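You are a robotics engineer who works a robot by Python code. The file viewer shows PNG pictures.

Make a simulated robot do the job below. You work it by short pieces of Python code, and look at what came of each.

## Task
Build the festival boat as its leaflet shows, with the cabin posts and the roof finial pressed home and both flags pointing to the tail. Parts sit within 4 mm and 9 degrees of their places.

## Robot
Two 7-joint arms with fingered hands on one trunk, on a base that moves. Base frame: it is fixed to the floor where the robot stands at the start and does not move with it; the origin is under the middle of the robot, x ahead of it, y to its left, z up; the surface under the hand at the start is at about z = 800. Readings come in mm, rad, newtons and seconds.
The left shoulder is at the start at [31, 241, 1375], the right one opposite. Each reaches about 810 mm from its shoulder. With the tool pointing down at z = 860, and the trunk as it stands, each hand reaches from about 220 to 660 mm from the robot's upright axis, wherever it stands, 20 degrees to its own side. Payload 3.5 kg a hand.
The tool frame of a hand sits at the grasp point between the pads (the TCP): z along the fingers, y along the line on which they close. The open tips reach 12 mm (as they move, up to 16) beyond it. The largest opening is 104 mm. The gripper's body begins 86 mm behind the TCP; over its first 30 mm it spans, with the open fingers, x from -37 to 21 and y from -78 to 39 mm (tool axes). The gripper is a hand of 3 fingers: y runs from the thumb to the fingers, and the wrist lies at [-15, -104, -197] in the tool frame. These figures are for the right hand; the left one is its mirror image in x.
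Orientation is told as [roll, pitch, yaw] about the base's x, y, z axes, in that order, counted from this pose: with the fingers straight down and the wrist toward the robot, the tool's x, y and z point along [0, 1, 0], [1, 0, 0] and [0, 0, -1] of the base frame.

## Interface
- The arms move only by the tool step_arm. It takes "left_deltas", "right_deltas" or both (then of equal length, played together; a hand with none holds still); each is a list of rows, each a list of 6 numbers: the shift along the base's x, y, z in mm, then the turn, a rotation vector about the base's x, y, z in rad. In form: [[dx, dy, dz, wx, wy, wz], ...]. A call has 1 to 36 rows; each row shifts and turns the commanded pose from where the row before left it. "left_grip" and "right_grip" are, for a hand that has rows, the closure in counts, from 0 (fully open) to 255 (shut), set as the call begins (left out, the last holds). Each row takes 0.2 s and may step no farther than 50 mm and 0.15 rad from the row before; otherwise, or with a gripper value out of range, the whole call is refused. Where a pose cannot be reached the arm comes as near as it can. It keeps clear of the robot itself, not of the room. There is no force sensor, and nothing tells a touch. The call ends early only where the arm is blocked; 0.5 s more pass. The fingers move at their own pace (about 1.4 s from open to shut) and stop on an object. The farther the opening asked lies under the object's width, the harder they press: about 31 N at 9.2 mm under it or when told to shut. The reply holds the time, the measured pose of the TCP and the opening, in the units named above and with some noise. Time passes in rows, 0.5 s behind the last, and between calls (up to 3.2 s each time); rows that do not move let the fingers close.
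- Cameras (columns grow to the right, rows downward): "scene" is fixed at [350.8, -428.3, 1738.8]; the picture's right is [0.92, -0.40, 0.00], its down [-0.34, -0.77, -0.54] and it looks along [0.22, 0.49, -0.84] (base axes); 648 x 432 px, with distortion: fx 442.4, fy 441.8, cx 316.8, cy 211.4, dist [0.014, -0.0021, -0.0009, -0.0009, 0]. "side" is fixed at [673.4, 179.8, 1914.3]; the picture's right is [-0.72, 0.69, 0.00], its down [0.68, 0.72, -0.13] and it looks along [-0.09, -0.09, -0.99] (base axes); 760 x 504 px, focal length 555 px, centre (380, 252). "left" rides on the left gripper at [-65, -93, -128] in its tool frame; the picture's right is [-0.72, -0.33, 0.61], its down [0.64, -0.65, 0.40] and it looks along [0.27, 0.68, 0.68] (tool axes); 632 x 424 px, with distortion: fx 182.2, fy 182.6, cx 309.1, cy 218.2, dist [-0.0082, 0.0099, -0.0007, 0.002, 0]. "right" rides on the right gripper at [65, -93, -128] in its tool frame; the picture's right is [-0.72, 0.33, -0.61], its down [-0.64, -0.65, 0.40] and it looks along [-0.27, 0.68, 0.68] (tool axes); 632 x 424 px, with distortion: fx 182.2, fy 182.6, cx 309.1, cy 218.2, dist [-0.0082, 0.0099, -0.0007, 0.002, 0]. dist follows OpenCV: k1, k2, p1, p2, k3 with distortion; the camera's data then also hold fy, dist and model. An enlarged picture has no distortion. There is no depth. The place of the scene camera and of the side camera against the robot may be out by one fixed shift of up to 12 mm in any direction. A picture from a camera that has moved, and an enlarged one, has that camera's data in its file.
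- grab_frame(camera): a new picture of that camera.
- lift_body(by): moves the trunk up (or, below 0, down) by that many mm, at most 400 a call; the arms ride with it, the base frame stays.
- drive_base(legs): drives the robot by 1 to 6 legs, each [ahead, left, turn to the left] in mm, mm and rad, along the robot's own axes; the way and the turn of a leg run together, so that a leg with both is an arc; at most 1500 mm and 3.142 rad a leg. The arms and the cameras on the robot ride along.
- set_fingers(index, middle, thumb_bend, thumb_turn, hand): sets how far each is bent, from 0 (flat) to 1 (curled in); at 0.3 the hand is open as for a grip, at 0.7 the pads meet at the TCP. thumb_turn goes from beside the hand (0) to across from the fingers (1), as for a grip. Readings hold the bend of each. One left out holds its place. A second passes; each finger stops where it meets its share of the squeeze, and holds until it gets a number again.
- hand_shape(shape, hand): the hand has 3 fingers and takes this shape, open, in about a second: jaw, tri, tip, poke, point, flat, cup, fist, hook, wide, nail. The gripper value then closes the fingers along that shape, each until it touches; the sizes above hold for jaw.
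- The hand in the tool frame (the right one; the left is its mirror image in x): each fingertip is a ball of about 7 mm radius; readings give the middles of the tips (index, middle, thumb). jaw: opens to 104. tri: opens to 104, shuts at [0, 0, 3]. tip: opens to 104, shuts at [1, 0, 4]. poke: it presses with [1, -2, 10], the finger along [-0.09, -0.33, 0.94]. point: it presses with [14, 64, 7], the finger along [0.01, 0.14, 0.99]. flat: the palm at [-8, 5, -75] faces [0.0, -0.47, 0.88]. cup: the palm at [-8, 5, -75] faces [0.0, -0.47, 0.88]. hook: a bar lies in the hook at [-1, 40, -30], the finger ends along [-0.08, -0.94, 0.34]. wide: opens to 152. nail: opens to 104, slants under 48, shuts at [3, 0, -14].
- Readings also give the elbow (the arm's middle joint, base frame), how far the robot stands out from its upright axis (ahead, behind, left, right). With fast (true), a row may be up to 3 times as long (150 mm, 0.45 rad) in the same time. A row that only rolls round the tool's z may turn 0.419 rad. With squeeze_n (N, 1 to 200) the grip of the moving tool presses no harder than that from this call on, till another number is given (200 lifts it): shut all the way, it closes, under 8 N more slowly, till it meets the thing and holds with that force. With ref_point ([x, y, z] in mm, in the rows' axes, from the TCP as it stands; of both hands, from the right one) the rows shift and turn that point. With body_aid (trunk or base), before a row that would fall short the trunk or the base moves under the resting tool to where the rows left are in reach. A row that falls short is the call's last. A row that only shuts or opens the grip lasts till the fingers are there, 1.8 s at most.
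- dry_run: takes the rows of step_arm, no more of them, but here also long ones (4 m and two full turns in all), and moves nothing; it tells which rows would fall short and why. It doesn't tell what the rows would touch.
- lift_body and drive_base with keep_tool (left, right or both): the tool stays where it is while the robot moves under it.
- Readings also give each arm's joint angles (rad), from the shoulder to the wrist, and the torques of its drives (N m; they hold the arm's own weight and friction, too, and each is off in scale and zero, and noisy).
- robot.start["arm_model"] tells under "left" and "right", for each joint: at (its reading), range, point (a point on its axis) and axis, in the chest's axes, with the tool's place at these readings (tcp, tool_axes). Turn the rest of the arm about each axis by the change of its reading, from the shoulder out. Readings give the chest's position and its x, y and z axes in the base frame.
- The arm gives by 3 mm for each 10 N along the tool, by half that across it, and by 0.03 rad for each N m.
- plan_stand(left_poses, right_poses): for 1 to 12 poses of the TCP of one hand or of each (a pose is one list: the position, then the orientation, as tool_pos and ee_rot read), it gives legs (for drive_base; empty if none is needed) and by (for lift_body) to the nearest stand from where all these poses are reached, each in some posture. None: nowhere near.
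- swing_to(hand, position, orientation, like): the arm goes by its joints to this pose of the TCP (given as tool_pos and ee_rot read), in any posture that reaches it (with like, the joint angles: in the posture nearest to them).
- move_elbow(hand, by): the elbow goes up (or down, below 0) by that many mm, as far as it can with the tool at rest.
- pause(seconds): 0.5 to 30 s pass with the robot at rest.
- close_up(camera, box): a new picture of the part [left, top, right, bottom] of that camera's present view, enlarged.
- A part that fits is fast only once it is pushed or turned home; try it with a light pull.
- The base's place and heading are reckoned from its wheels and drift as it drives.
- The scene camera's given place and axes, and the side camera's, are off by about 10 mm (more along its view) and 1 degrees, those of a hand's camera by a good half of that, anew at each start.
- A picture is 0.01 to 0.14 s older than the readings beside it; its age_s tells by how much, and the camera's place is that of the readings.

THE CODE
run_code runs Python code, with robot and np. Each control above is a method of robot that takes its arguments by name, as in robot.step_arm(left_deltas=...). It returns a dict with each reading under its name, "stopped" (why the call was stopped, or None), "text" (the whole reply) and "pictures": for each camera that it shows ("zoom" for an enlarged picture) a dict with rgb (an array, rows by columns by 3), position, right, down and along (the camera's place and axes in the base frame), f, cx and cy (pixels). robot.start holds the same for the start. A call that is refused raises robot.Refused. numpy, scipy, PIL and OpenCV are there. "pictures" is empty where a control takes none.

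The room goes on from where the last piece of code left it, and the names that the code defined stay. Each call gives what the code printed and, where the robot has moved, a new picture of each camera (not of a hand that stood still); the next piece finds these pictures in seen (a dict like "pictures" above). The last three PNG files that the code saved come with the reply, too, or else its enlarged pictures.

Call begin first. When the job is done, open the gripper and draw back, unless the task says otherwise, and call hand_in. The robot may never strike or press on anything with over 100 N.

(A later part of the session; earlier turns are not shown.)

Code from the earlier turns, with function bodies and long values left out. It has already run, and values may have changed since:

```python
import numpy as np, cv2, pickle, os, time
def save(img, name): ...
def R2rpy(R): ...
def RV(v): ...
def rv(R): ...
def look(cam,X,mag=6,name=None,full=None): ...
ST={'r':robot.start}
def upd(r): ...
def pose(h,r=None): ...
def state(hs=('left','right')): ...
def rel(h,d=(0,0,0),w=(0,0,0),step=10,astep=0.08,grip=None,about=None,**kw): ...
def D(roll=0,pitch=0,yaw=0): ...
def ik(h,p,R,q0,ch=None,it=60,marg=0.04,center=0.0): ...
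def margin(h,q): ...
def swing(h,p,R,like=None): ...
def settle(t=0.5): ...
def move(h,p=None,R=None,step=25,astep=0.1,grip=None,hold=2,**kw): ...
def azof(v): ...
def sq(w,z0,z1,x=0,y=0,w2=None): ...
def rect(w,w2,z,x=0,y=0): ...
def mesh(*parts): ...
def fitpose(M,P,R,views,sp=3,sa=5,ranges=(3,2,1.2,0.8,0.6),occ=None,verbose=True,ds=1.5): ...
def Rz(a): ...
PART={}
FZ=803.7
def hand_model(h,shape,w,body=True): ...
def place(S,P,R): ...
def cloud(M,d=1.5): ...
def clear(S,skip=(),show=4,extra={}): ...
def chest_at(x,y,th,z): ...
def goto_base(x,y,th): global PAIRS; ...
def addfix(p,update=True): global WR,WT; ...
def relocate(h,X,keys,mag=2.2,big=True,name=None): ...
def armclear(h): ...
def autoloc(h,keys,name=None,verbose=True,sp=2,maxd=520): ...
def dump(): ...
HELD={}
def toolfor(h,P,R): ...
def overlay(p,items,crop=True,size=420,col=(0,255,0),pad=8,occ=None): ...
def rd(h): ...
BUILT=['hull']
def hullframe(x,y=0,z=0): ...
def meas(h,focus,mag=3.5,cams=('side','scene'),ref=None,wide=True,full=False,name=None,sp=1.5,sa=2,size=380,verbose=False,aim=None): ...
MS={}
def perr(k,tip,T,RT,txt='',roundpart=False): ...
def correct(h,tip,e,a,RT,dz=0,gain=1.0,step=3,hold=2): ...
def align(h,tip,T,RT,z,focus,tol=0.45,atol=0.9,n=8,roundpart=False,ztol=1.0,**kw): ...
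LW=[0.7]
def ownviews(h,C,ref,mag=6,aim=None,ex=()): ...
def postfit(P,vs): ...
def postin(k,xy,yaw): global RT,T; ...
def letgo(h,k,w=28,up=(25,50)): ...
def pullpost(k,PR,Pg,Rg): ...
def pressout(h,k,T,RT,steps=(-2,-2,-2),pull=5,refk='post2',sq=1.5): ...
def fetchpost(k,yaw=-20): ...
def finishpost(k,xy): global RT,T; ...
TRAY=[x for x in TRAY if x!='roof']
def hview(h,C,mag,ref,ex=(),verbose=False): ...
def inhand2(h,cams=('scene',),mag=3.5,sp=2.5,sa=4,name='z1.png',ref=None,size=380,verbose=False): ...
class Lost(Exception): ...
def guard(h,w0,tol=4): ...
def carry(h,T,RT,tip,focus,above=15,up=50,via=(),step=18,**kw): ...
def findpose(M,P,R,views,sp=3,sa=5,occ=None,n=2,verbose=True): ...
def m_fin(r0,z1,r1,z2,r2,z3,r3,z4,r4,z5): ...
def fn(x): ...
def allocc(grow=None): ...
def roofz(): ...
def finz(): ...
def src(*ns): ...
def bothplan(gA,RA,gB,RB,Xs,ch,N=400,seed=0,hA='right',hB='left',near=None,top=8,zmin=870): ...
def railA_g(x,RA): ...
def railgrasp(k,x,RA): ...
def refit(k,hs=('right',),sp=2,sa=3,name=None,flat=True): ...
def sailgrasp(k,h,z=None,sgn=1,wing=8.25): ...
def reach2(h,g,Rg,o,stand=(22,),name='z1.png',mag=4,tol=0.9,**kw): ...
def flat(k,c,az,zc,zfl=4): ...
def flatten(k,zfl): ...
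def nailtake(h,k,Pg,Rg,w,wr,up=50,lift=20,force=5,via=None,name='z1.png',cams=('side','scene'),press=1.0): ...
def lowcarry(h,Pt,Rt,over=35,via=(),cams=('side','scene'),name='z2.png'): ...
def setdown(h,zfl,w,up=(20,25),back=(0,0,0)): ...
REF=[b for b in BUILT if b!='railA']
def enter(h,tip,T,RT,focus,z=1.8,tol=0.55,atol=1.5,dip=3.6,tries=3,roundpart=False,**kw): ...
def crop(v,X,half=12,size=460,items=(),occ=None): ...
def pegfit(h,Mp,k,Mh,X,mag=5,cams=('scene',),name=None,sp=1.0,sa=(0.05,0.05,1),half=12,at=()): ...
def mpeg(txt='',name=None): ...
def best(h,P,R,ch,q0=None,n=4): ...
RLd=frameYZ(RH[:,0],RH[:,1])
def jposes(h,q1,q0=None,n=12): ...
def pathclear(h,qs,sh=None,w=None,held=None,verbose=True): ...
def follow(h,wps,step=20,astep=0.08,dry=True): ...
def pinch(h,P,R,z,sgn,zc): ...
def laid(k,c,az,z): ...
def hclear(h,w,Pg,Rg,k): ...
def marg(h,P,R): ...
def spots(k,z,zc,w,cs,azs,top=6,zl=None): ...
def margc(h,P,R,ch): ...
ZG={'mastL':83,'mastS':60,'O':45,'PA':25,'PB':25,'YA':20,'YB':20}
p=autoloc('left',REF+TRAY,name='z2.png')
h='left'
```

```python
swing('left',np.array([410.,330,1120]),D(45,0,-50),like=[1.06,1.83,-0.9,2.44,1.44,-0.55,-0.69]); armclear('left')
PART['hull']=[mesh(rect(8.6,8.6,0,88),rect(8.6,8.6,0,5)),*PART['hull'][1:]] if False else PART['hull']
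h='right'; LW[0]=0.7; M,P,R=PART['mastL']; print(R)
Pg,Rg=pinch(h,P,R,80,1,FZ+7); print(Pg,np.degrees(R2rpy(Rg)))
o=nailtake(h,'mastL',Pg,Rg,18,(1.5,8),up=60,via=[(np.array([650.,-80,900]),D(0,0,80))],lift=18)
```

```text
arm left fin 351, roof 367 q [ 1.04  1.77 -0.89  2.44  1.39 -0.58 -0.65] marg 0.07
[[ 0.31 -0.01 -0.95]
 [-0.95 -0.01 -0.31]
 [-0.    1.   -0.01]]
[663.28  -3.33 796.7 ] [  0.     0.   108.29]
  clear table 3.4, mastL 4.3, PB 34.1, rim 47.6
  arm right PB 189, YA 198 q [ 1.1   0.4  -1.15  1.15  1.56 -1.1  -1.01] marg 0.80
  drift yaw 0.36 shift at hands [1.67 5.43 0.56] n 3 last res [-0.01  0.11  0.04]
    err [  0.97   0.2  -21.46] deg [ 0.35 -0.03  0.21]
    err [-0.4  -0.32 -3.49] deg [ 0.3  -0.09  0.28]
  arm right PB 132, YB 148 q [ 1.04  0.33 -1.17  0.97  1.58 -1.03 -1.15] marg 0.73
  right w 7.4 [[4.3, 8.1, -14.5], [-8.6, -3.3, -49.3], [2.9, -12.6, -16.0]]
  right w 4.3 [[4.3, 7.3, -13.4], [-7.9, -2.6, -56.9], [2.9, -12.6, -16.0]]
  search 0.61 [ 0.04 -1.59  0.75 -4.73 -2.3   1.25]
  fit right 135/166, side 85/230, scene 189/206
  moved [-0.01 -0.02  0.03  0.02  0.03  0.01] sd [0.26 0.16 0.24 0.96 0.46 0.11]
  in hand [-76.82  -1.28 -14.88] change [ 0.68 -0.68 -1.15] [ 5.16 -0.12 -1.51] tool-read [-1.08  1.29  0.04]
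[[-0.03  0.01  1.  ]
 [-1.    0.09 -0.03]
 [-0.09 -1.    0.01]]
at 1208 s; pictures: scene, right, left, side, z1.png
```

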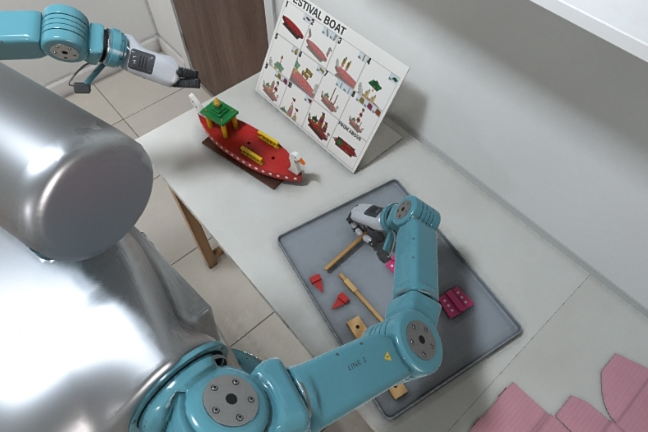

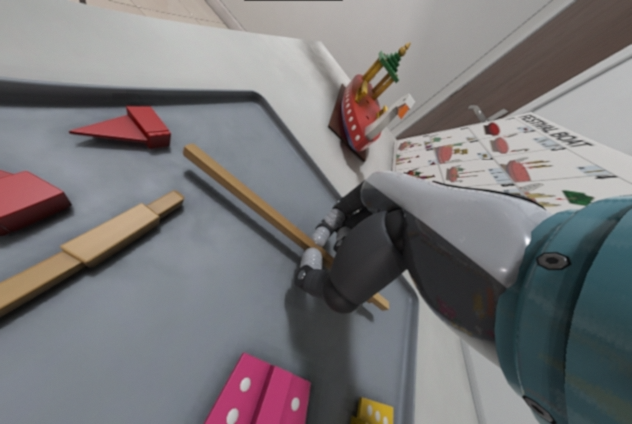

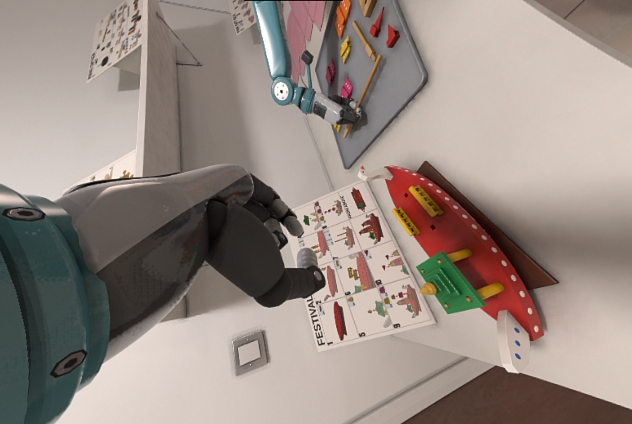

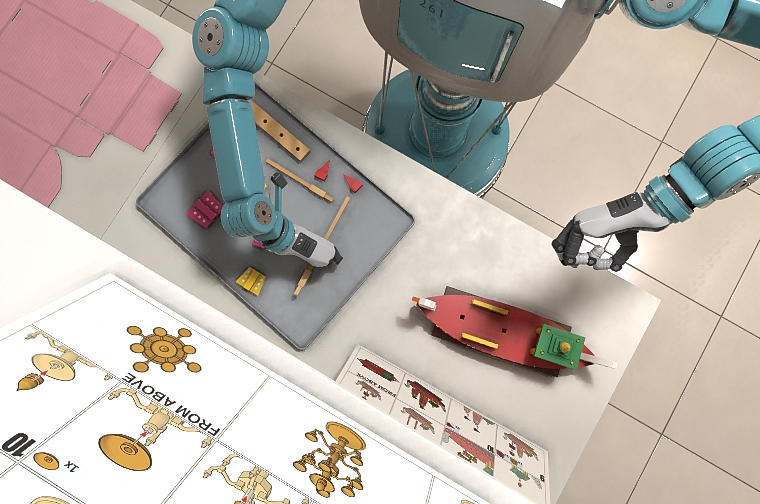

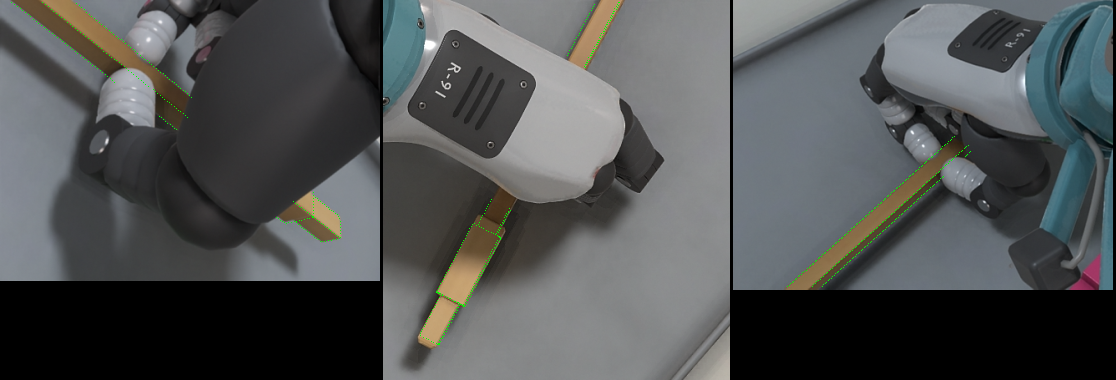

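```python
Pt,Rt=flat('mastL',np.array([630.,-38]),88,80,zfl=6.2)
o=lowcarry(h,Pt,Rt,over=38,via=[(np.array([645.,-25,836]),D(0,0,55))])
print(PART['mastL'][2]); M,P,R=PART['mastL']; print([(P+R@[0,0,z])[2]-FZ for z in(-18,15,200)])
```

```text
clear table 2.5, mastS 23.5, PB 30.4, flagB 53.3
  arm right mastL 116, rack 121 q [ 0.63  0.29 -1.05  1.66 -0.13 -1.57  1.44] marg 0.43
  search 0.67 [ 0.65  0.07 -2.15 -0.16 -0.55 -1.12]
  fit right 133/163, side 211/225, scene 191/239
  moved [ 0.    0.02 -0.    0.   -0.01  0.  ] sd [0.08 0.27 0.2  0.2  0.77 0.07]
  in hand [-76.65  -1.55 -12.67] change [ 0.16 -0.27  2.2 ] [-0.64 -0.16  1.1 ] tool-read [-0.22 -1.14 -1.62]
  above target [-0.18  0.33  3.65]
[[-1.   -0.    0.05]
 [ 0.05 -0.    1.  ]
 [-0.    1.    0.01]]
[np.float64(9.752884873736775), np.float64(9.922832863000167), np.float64(10.875571590689106)]
at 1217 s; pictures: scene, right, side, z2.png
```

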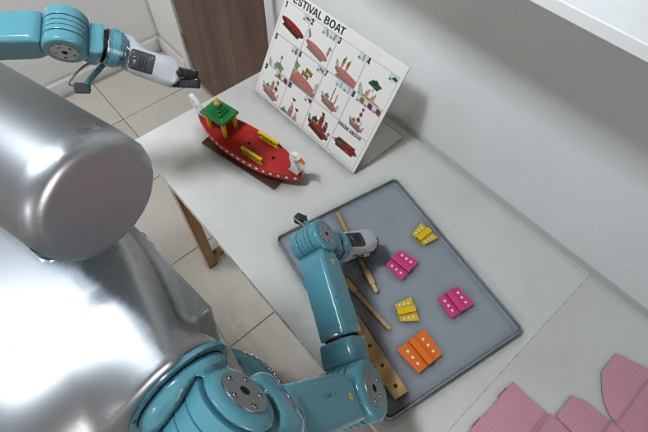

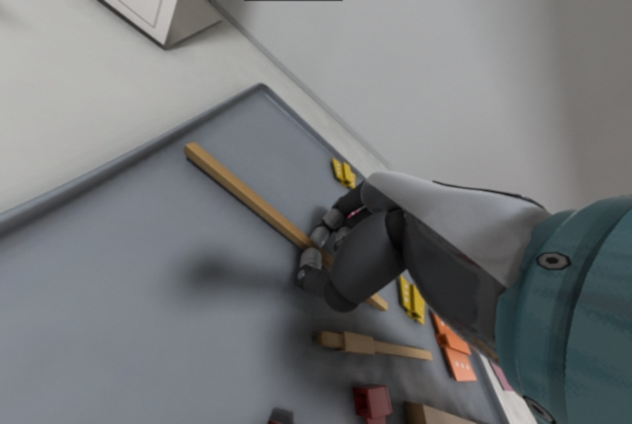

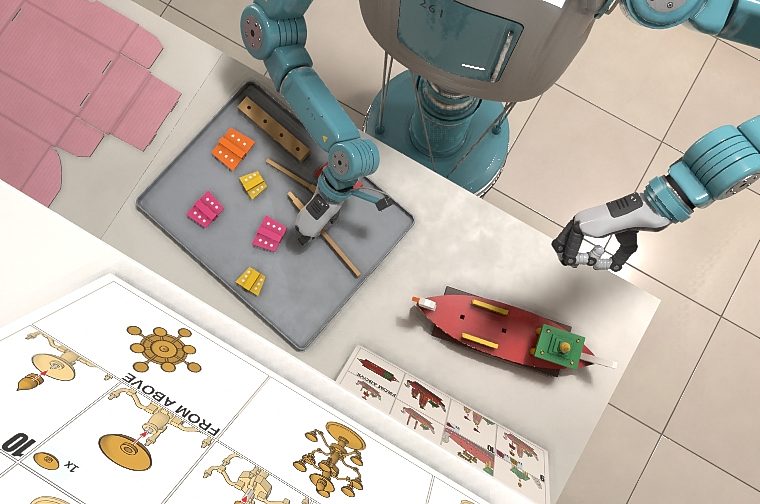

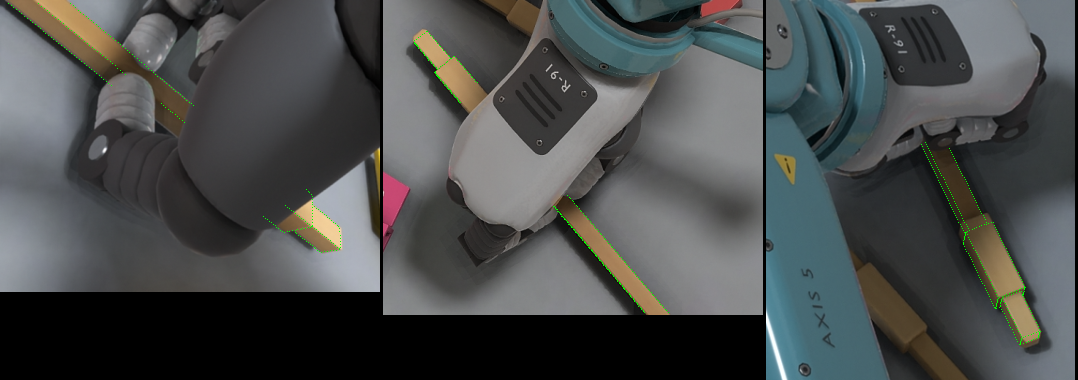

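```python
setdown(h,6.0,19,up=(20,40),back=(10,-40,0))
move('right',[690,-300,980],D(0,0,40)); armclear('right')
h='left'; M,P,R=PART['mastL']; Pg,Rg=pinch(h,P,R,84,-1,FZ+7); print(Pg,np.degrees(R2rpy(Rg)))
o=nailtake(h,'mastL',Pg,Rg,18,(1.5,8),up=60,via=[(np.array([540.,120,1020]),D(10,0,-25))],lift=18,name='z2.png',cams=('side','scene','right'))
```

```text
search 0.63 [-0.12  0.   -0.12 -0.9  -0.62  0.21]
  refit mastL [ 626.95 -117.97  810.25] moved [-0.08 -0.35  0.76] [-1.13 -1.21  0.11] up-az 87.2
  arm right rack 309, rim 315 q [ 0.58  1.45 -0.61  2.08  1.21 -0.89  0.33] marg 0.43
[631.75 -31.91 796.7 ] [ 0.    0.   -2.79]
  clear table 3.4, mastL 4.3, mastS 28.9, PB 33.4
  arm left head 179, table 179 q [ 0.93  0.01 -1.22  1.41  0.31 -1.24  0.82] marg 0.41
    err [  0.36  -2.52 -23.29] deg [ 0.22 -0.23  0.25]
    err [-0.01 -0.3  -3.89] deg [ 0.02  0.19 -0.09]
  arm left flagB 135, rim 138 q [ 0.87 -0.02 -1.27  1.25  0.24 -1.09  0.85] marg 0.38
  left w 6.9 [[-3.9, 8.5, -15.3], [8.5, -3.6, -48.0], [-1.6, -12.6, -16.3]]
  left w 5.1 [[-4.1, 8.5, -14.1], [9.0, -3.9, -56.1], [-2.4, -10.8, -15.7]]
  search 0.59 [-1.24  0.54 -1.16  0.1   2.91 -0.64]
  fit left 192/250, side 174/259, scene 218/278, right 248/312
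  moved [-0.   -0.   -0.01  0.01  0.1   0.  ] sd [0.06 0.19 0.18 0.26 0.62 0.07]
  in hand [-85.71  -2.32 -11.63] change [ 0.49 -1.72  1.37] [4.3  0.08 0.61] tool-read [ 0.09 -1.56 -0.52]
[[ 0.01 -0.    1.  ]
 [-1.    0.07  0.01]
 [-0.07 -1.   -0.  ]]
at 1239 s; pictures: scene, right, left, side, z1.png, z2.png
```

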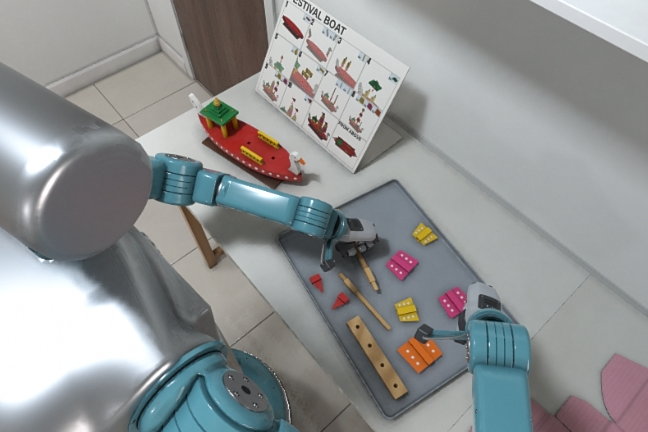

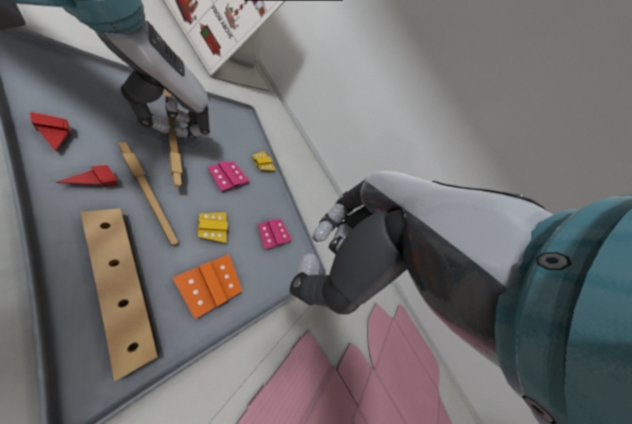

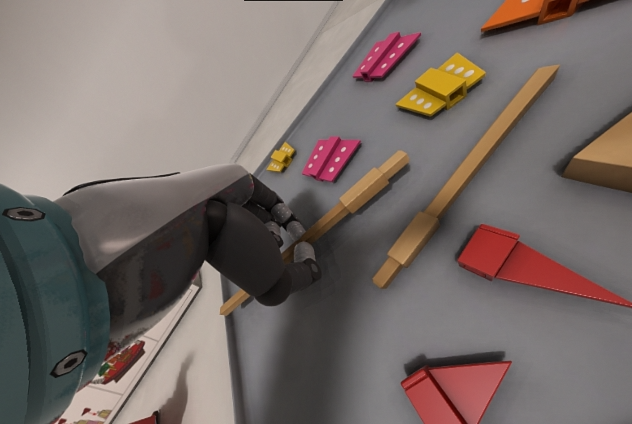

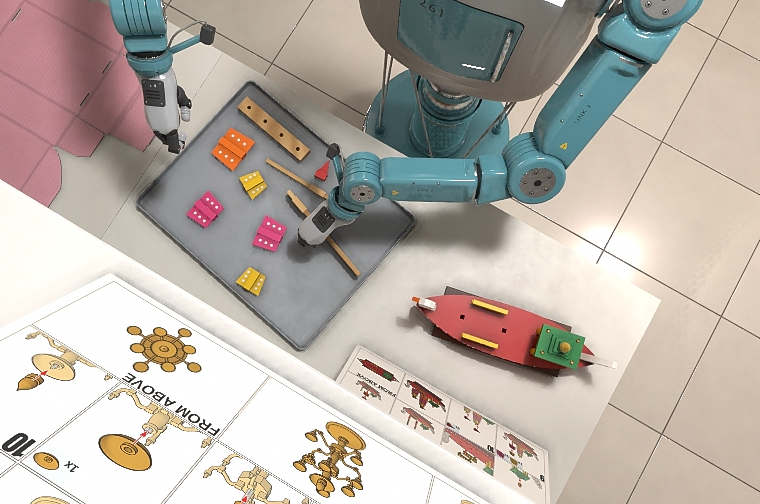

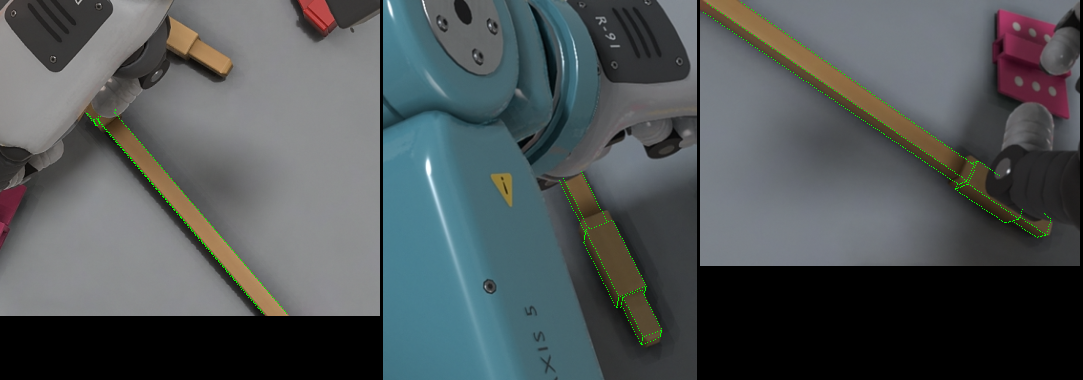

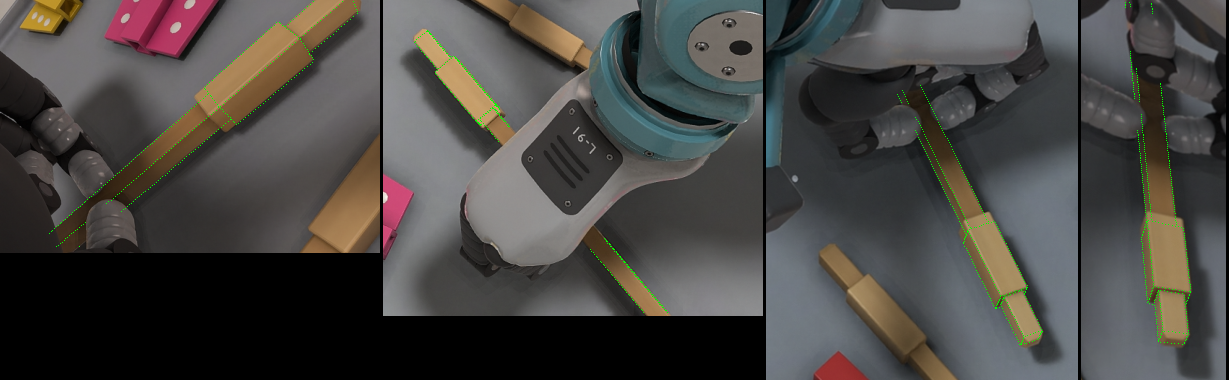

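```python
s41='''
def wpclear(h,wps,n=4,skip=()):
    p0,R_=pose(h); held=HELD.get(h); sk=list(skip)+([held[0]] if held else []); w=ST['r'][h+'_gripper_width']; sh=ST['r'][h+'_shape']; worst=1e9
    for P1,R1 in wps:
        res=[]
        for t in np.linspace(0,1,n+1)[1:]:
            P=p0+(np.asarray(P1,float)-p0)*t; R=RV(rv(R1@R_.T)*t)@R_; a=clear(place(hand_model(h,sh,w),P,R),skip=sk,show=0)[0]; res.append((a[1],'hand-'+a[0]))
            if held:
                X=cloud(PART[held[0]][0]).data[::12]; X=(X@held[2].T+held[1])@R.T+P; c=clear(np.c_[X,np.zeros(len(X))],skip=sk,show=0)[0]; res.append((c[1],'part-'+c[0]))
        m=min(res); print('   to',np.round(P1),'%.0f %s'%m); worst=min(worst,m[0]); p0,R_=np.asarray(P1,float),R1
    return worst
def go(h,wps,need=15,step=18,astep=0.08,skip=()):
    wps=[(np.asarray(p,float),R) for p,R in wps]
    if wpclear(h,wps,skip=skip)<need: print('  too near; not moved'); return False
    w0=ST['r'][h+'_gripper_width']; ok=follow(h,wps,step,astep)
    if h in HELD: guard(h,w0,2.5)
    return ok
'''
open('tb41.py','w').write(s41); exec(s41)
ok=go(h,[(pose(h)[0]+[0,0,50],pose(h)[1]),([630,0,915],D(25,0,-25)),([630,30,945],D(60,0,-50)),([630,50,955],RLd)]); print(ok)
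settle(3); rd(h); o=inhand2(h,cams=('side','scene','right'),mag=3,name='z1.png',sa=6); print(HELD[h][2])
```

```text
to [632. -30. 864.] 25 part-rim
   to [630.   0. 915.] 60 part-mastS
   to [630.  30. 945.] 54 part-mastS
   to [630.  50. 955.] 48 hand-rim
  arm left table 122, rim 124 q [ 1.18  0.34 -1.95  1.79 -0.79 -1.15  0.41] marg 0.62
True
  left w 4.5 [[-3.5, 6.6, -14.7], [8.9, -2.9, -57.7], [-2.7, -10.8, -15.3]]
  search 0.49 [-1.42  0.67  0.12  0.89  2.43  1.86]
  fit left 187/255, side 338/401, scene 204/218, right 66/154
  moved [-0.    0.   -0.03  0.   -0.    0.04] sd [0.1  0.09 0.3  0.1  0.07 1.03]
  in hand [-85.86  -5.04 -13.83] change [-0.15 -2.72 -2.21] [ 2.01 -1.78  1.98] tool-read [-1.42  0.37  1.55]
[[ 0.05  0.03  1.  ]
 [-0.99  0.11  0.04]
 [-0.11 -0.99  0.03]]
at 1248 s; pictures: scene, left, side, z1.png
```

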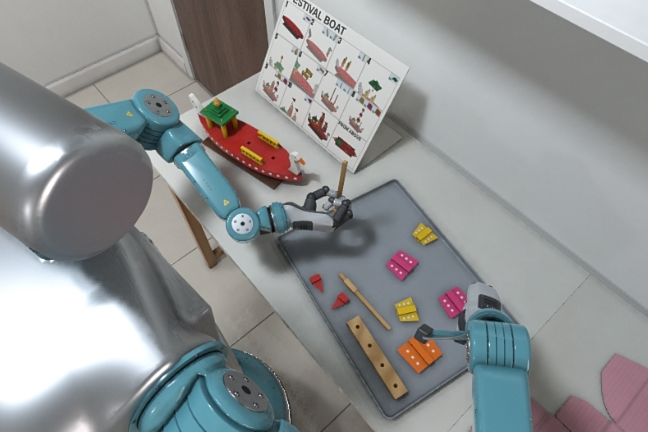

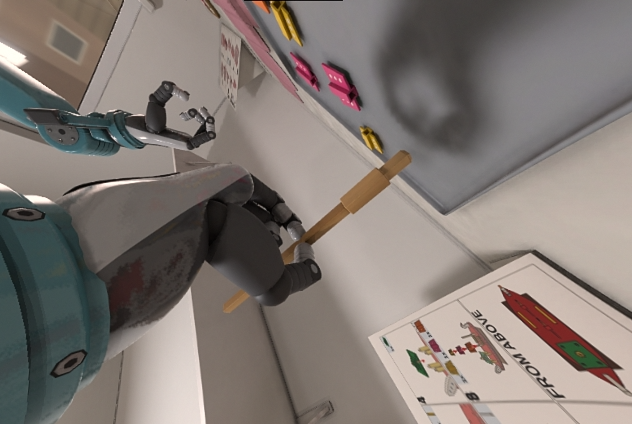

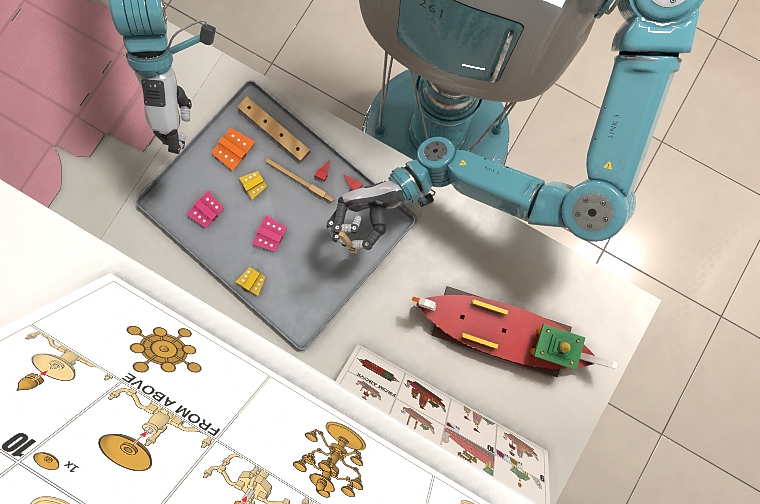

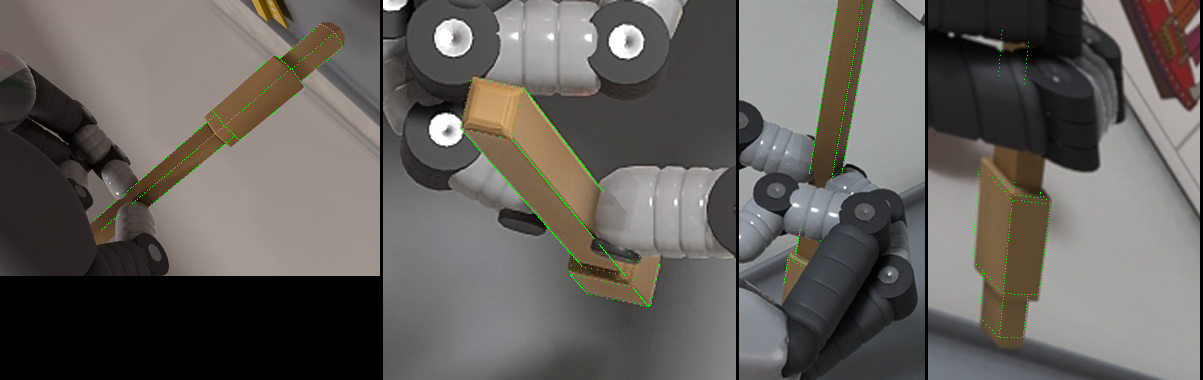

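```python
PART['hull']=[mesh(rect(8.6,8.6,0,88),rect(8.6,8.6,0,5)),*PART['hull'][1:]]
T,RH=hullframe(5,0); RT=RH@Rz(180); tip=[0,0,-18]
Pt,Rt=toolfor(h,T+RT@[0,0,38],RT); print(Pt,np.degrees(R2rpy(Rt)))
ok=go(h,[([620,70,1050],RLd),([570,230,1060],Rt),(Pt+[0,0,60],Rt),(Pt,Rt)],need=12)
if ok:
    settle(); meas(h,[0,0,5],mag=3,full=True,name='z1.png',verbose=True,sp=2,sa=3,ref=REF); perr('mastL',tip,T,RT)
```

```text
[522.46 356.32 974.57] [ 91.77  -2.57 -68.4 ]
   to [ 620.   70. 1050.] 70 part-rim
   to [ 570.  230. 1060.] 34 part-head
   to [ 522.  356. 1035.] 52 part-roof
   to [522. 356. 975.] 20 part-hullbody
  arm left roof 112, post2 119 q [ 1.26  1.23 -1.98  1.76 -1.86 -0.79  1.54] marg 0.59
  fit left 115/376, left 187/686
  cam corr [-0.88  1.   -0.62  0.    0.03 -0.05] sd [0.18 0.11 0.13 0.06 0.07 0.06]
  search 0.57 [ 0.38 -0.59 -0.01 -1.24 -1.14 -0.08]
  fit left 263/376, side 517/623, scene 197/253
  moved [ 0.    0.01  0.02  0.01 -0.   -0.24] sd [0.1  0.1  0.27 0.07 0.07 0.93]
   tip [-3.97  1.14 20.51] deg [-0.38  1.9  -1.04] | slip [-1.99 -0.46  0.02] [-0.46  1.69 -1.07]
at 1255 s; pictures: scene, left, side, z1.png
```

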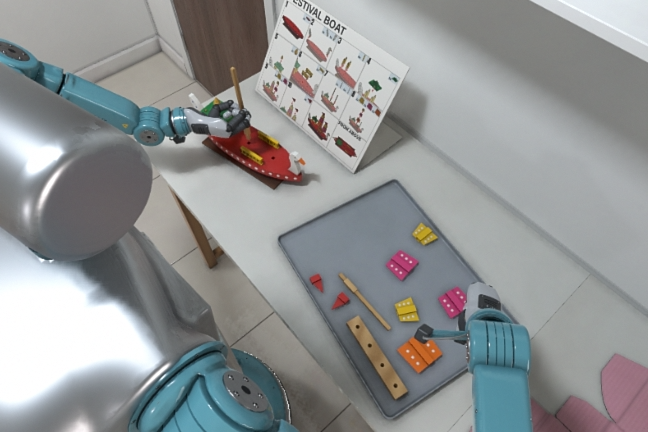

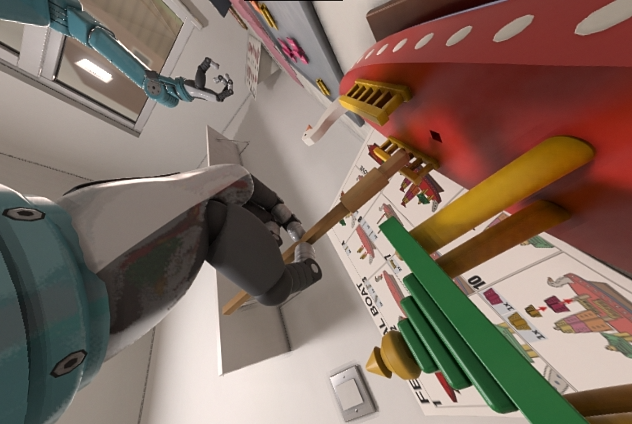

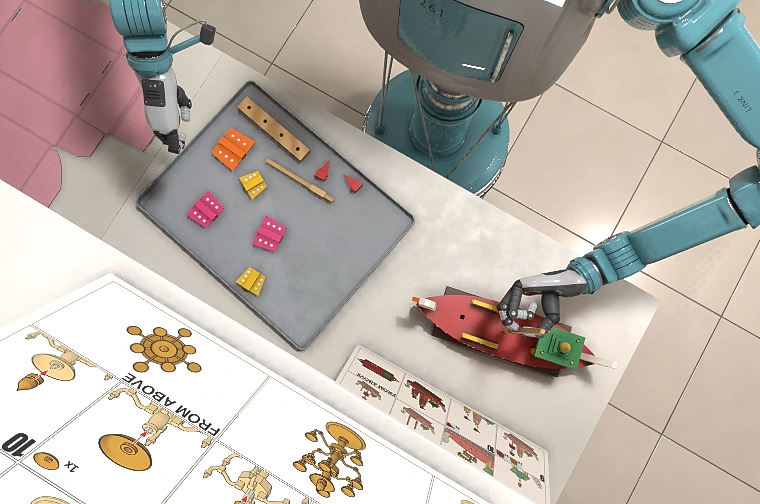

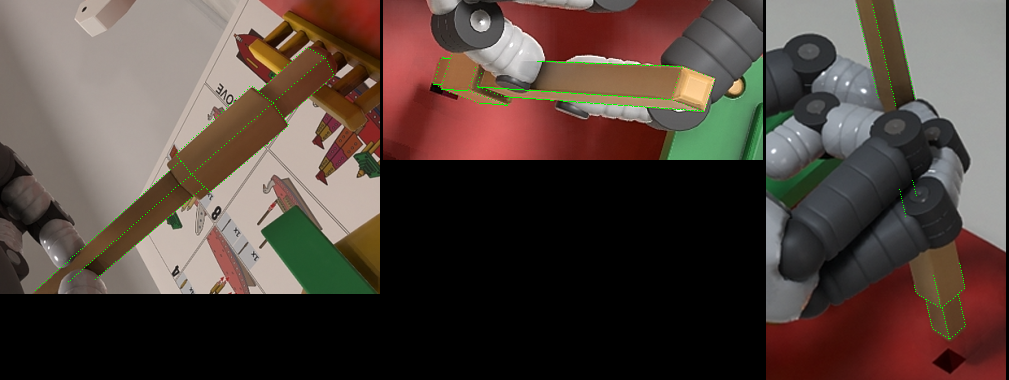

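```python
def m_mast2(L,c=1.2): return mesh(sq(8,-18+c,0),sq(12,0,30),sq(8,30,L-c),rect(8-2*c,8-2*c,L),rect(8-2*c,8-2*c,-18))
print(PART['mastL'][0][0][[0,4,8,12,16,20]], PART['mastS'][0][0][[0,4,8,12,16,20]])
PART['mastL'][0]=m_mast2(200); PART['mastS'][0]=m_mast2(141)
kw=dict(mag=3,ref=REF,sp=1.5,sa=2,full=True)
align(h,tip,T,RT,6,[0,0,-5],tol=1.0,atol=1.2,n=3,ztol=2,**kw)
def closeviews(X,items,half=14,name='z1.png',size=450):
    vs=MS['views']; save(np.vstack([np.hstack([crop(v,X,half,size,items=it) for v in vs]) for it in(items,())]),name)
closeviews(T+[0,0,5],[PART['mastL'],PART['hull']])
v=look(h,hullframe(-20,0,20)[0],1.5); v['W']=MS['views'][0]['W']; save(overlay(v,[PART[b] for b in BUILT],crop=False,size=900),'z2.png')
```

```text
[[ -3.98  -3.98 -17.85]
 [ -3.98   3.98 -17.85]
 [ -5.82  -5.82   0.  ]
 [ -5.82   5.82   0.  ]
 [ -3.98  -3.98  30.15]
 [ -3.98   3.98  30.15]] [[ -4.    -4.   -18.56]
 [ -4.     4.   -18.56]
 [ -5.84  -5.84   0.  ]
 [ -5.84   5.84   0.  ]
 [ -4.    -4.    29.88]
 [ -4.     4.    29.88]]
  0 tip [-3.97  1.14 20.51] deg [-0.38  1.9  -1.04] | slip [-1.99 -0.46  0.02] [-0.46  1.69 -1.07]
  search 0.51 [-0.29  0.12 -0.25  0.    0.05  0.7 ]
  1 tip [0.35 0.35 9.5 ] deg [-0.04  0.07  0.29] | slip [0.29 0.13 0.12] [ 0.02 -0.12  0.46]
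  search 0.51 [-0.01  0.02  0.54 -0.05  0.03 -0.14]
  2 tip [ 0.26 -0.48  6.4 ] deg [ 0.01 -0.11  0.26] | slip [0.14 0.11 0.62] [ 0.1  -0.14 -0.24]
at 1257 s; pictures: scene, left, side, z1.png, z2.png
```

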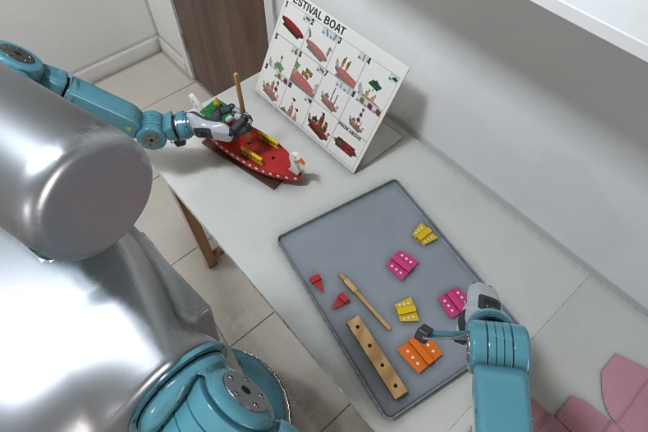

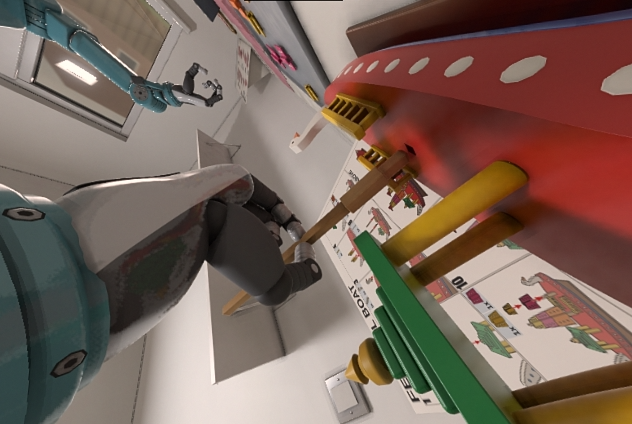

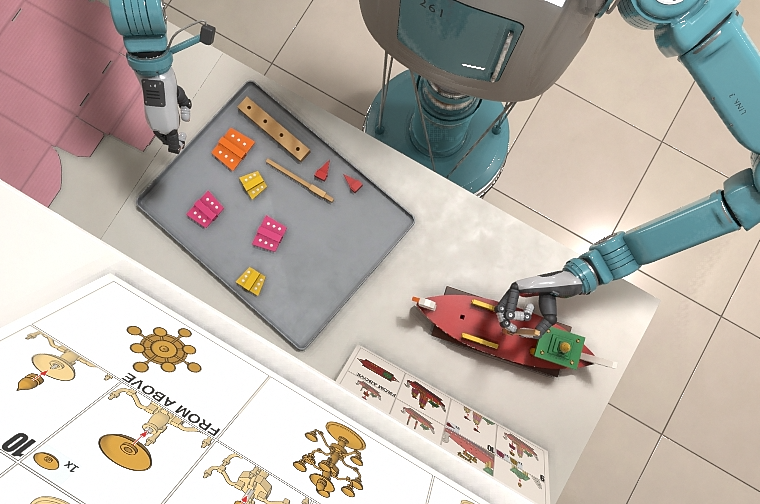

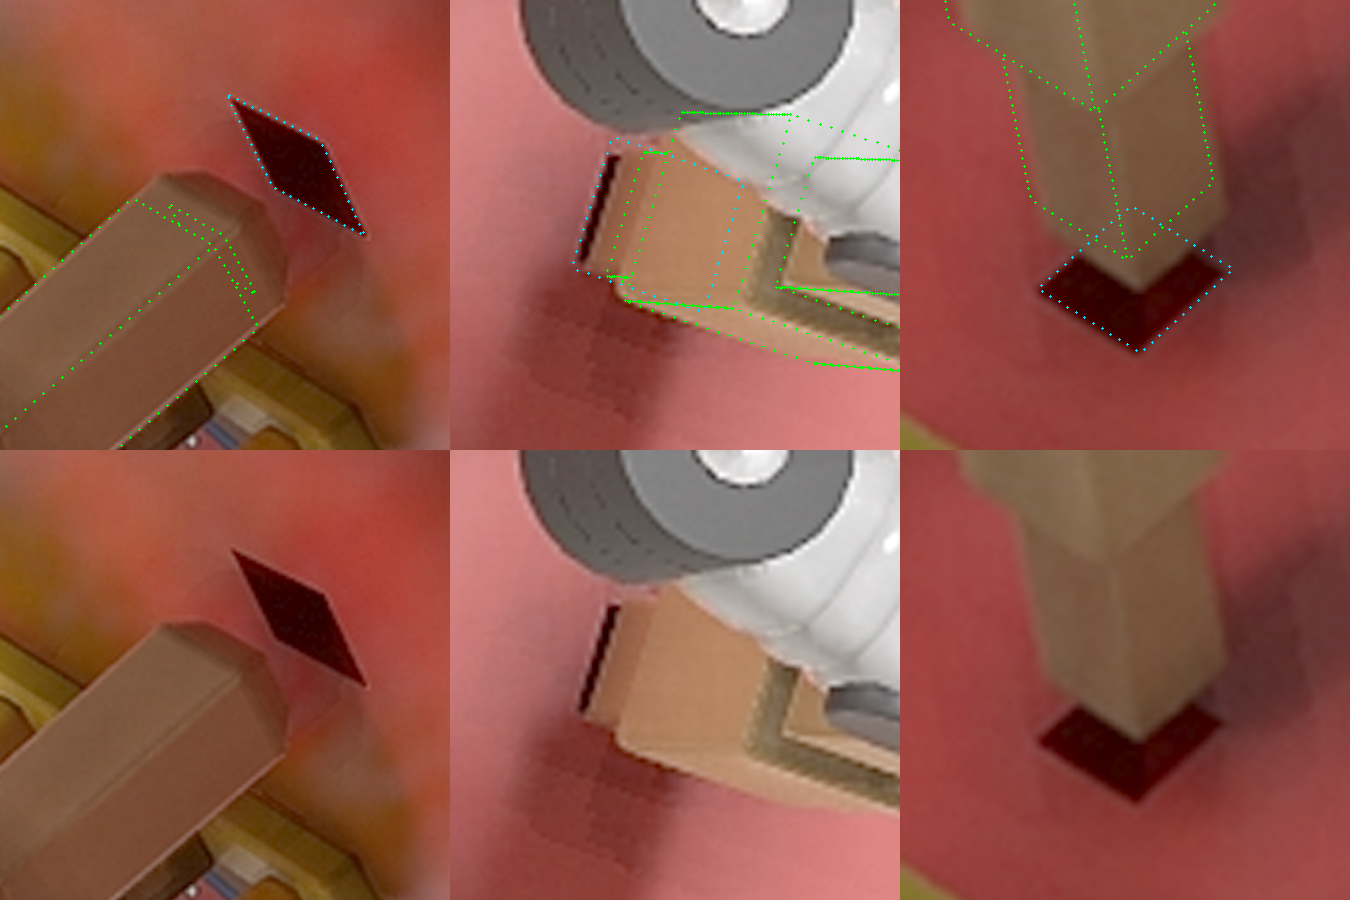

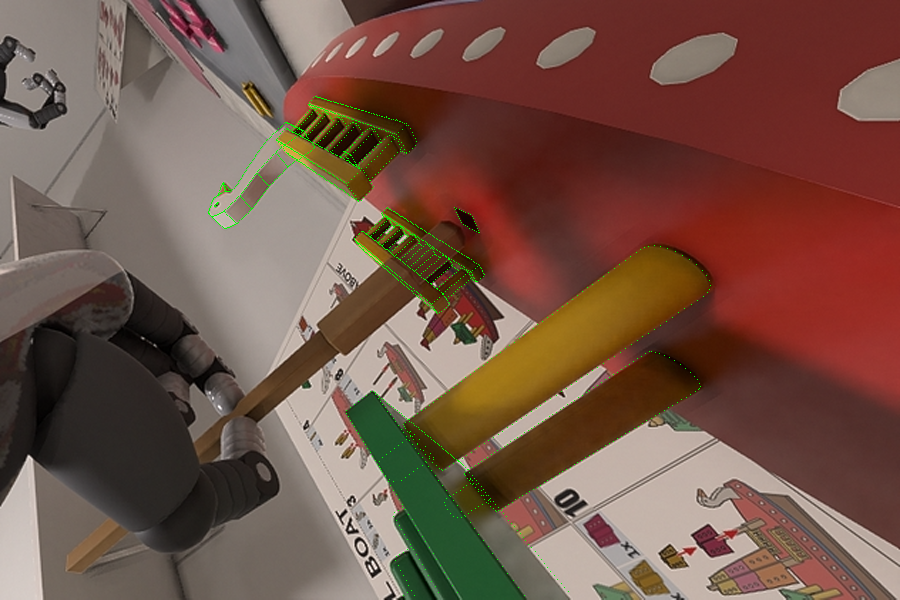

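```python
def m_mast2(L,pl=18.7): return mesh(sq(7.95,-pl,0),sq(11.7,0,30),sq(7.95,30,L-1.5),rect(5.6,5.6,L),rect(5.8,5.8,-pl-1.7))
PART['mastL'][0]=m_mast2(200); PART['mastS'][0]=m_mast2(141); tip=[0,0,-20.4]
def pegonly(h,k,Mp,X,sp=0.8,mags=(5,6),cams=('scene',),sa=0.03):
    M,P,R=PART[k]; own=look(h,X,mags[0]); own['W']=MS['views'][0]['W']; vs=[own]+[look(c,X,mags[1]) for c in cams]; oc=allocc(0)
    P2,R2=fitpose(Mp,P,R,vs,sp,sa,(1.5,1,0.6,0.4),oc,verbose=False,ds=0.5); MS['pv']=vs; return P2,R2
Mpeg=mesh(sq(7.95,-18.7,-3))
meas(h,[0,0,-5],**kw); perr('mastL',tip,T,RT)
P2,R2=pegonly(h,'mastL',Mpeg,T+[0,0,8]); print('peg',RT.T@(P2+R2@tip-T))
save(np.hstack([crop(v,T+[0,0,5],14,450,items=[(PART['mastL'][0],P2,R2),PART['hull']]) for v in MS['pv']]),'z1.png')
```

```text
search 0.53 [ 0.1  -0.02 -0.05 -0.11 -0.13  0.56]
   tip [-0.13 -0.65  3.7 ] deg [-0.05  0.08  0.14] | slip [-0.34 -0.18 -0.29] [-0.07  0.19 -0.11]
peg [-0.08 -0.85  3.58]
at 1257 s; pictures: z1.png
```

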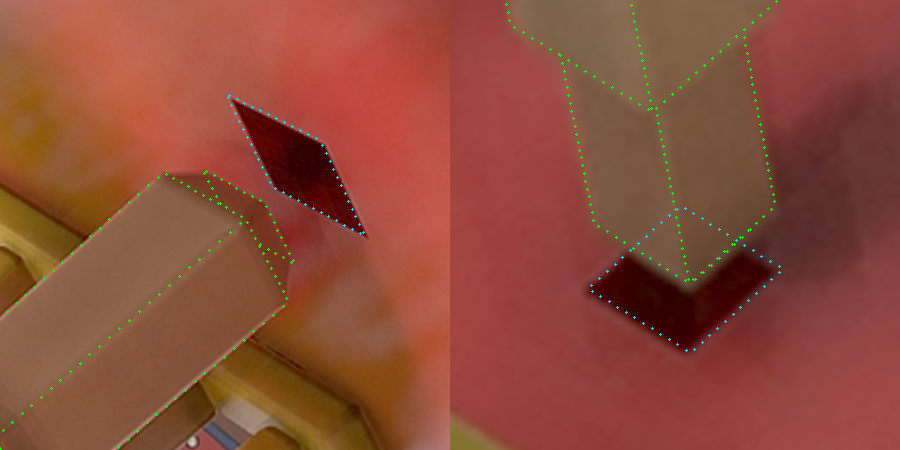

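```python
def mastmeas(k,txt=''):
    meas(h,[0,0,-5],**kw); P2,R2=pegonly(h,k,Mpeg,T+[0,0,8]); PART[k]=[PART[k][0],P2,R2]; e,a=perr(k,tip,T,RT,txt); return e-[0,0.2,0],a
def mastalign(k,z=2.5,tol=0.45,n=8):
    for i in range(n):
        e,a=mastmeas(k,str(i))
        if np.abs(e[:2]).max()<tol and 0.8<e[2]<z+1.6 and np.abs(a[:2]).max()<0.7 and abs(a[2])<2: return True
        correct(h,tip,e,a*(np.abs(a)>[0.6,0.6,1.8]),RT,dz=(z-e[2])*(abs(z-e[2])>0.9),gain=0.8)
    return False
ok=mastalign('mastL'); print(ok)
if ok:
    z0=(RT.T@(PART['mastL'][1]+PART['mastL'][2]@tip-T))[2]
    rel(h,[0,0,-z0-3.5],step=1.2); settle(); meas(h,[0,0,-5],**kw); perr('mastL',tip,T,RT); rd(h)
closeviews(T+[0,0,5],[PART['mastL'],PART['hull']])
```

```text
search 0.53 [-0.01  0.03  0.21 -0.03 -0.04  0.65]
  0 tip [-0.13 -0.82  3.57] deg [-0.05  0.1   0.14] | slip [-0.19 -0.02 -0.1 ] [ 0.    0.02 -0.  ]
  search 0.54 [ 0.11  0.11  0.2  -0.   -0.09  1.02]
  1 tip [0.7  0.19 2.08] deg [0.01 0.13 0.07] | slip [-0.13 -0.17 -0.35] [-0.03  0.   -0.05]
  search 0.54 [-0.13  0.14  0.71 -0.02 -0.04  0.41]
  2 tip [0.91 0.16 2.25] deg [0.   0.12 0.05] | slip [0.01 0.06 0.11] [-0.    0.   -0.04]
  search 0.46 [-1.    1.32  0.61 -0.47 -0.09  0.46]
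  3 tip [-2.17  1.35  3.76] deg [ 0.24  0.43 -0.1 ] | slip [1.5  0.8  0.68] [ 0.27  0.4  -0.23]
  search 0.52 [ 1.05 -1.18 -0.1   0.48 -0.04  1.18]
  4 tip [ 0.91 -0.53  1.27] deg [0.01 0.15 0.05] | slip [-1.25 -0.64 -0.61] [-0.22 -0.4   0.43]
  search 0.54 [ 0.03  0.12  0.48 -0.06  0.01  0.28]
  5 tip [0.2  0.35 1.97] deg [ 0.01  0.14 -0.03] | slip [-0.12 -0.01 -0.14] [ 0.06  0.05 -0.13]
True
  search 0.54 [-0.01  0.04  0.52  0.06 -0.4   0.32]
   tip [ 0.5   0.35 -2.28] deg [-0.22  0.25 -0.34] | slip [-0.17 -0.52  0.43] [-0.42  0.14 -0.43]
  left w 4.4 [[-3.5, 6.6, -14.7], [8.9, -2.9, -57.7], [-2.9, -11.7, -14.5]]
at 1262 s; pictures: scene, left, side, z1.png
```

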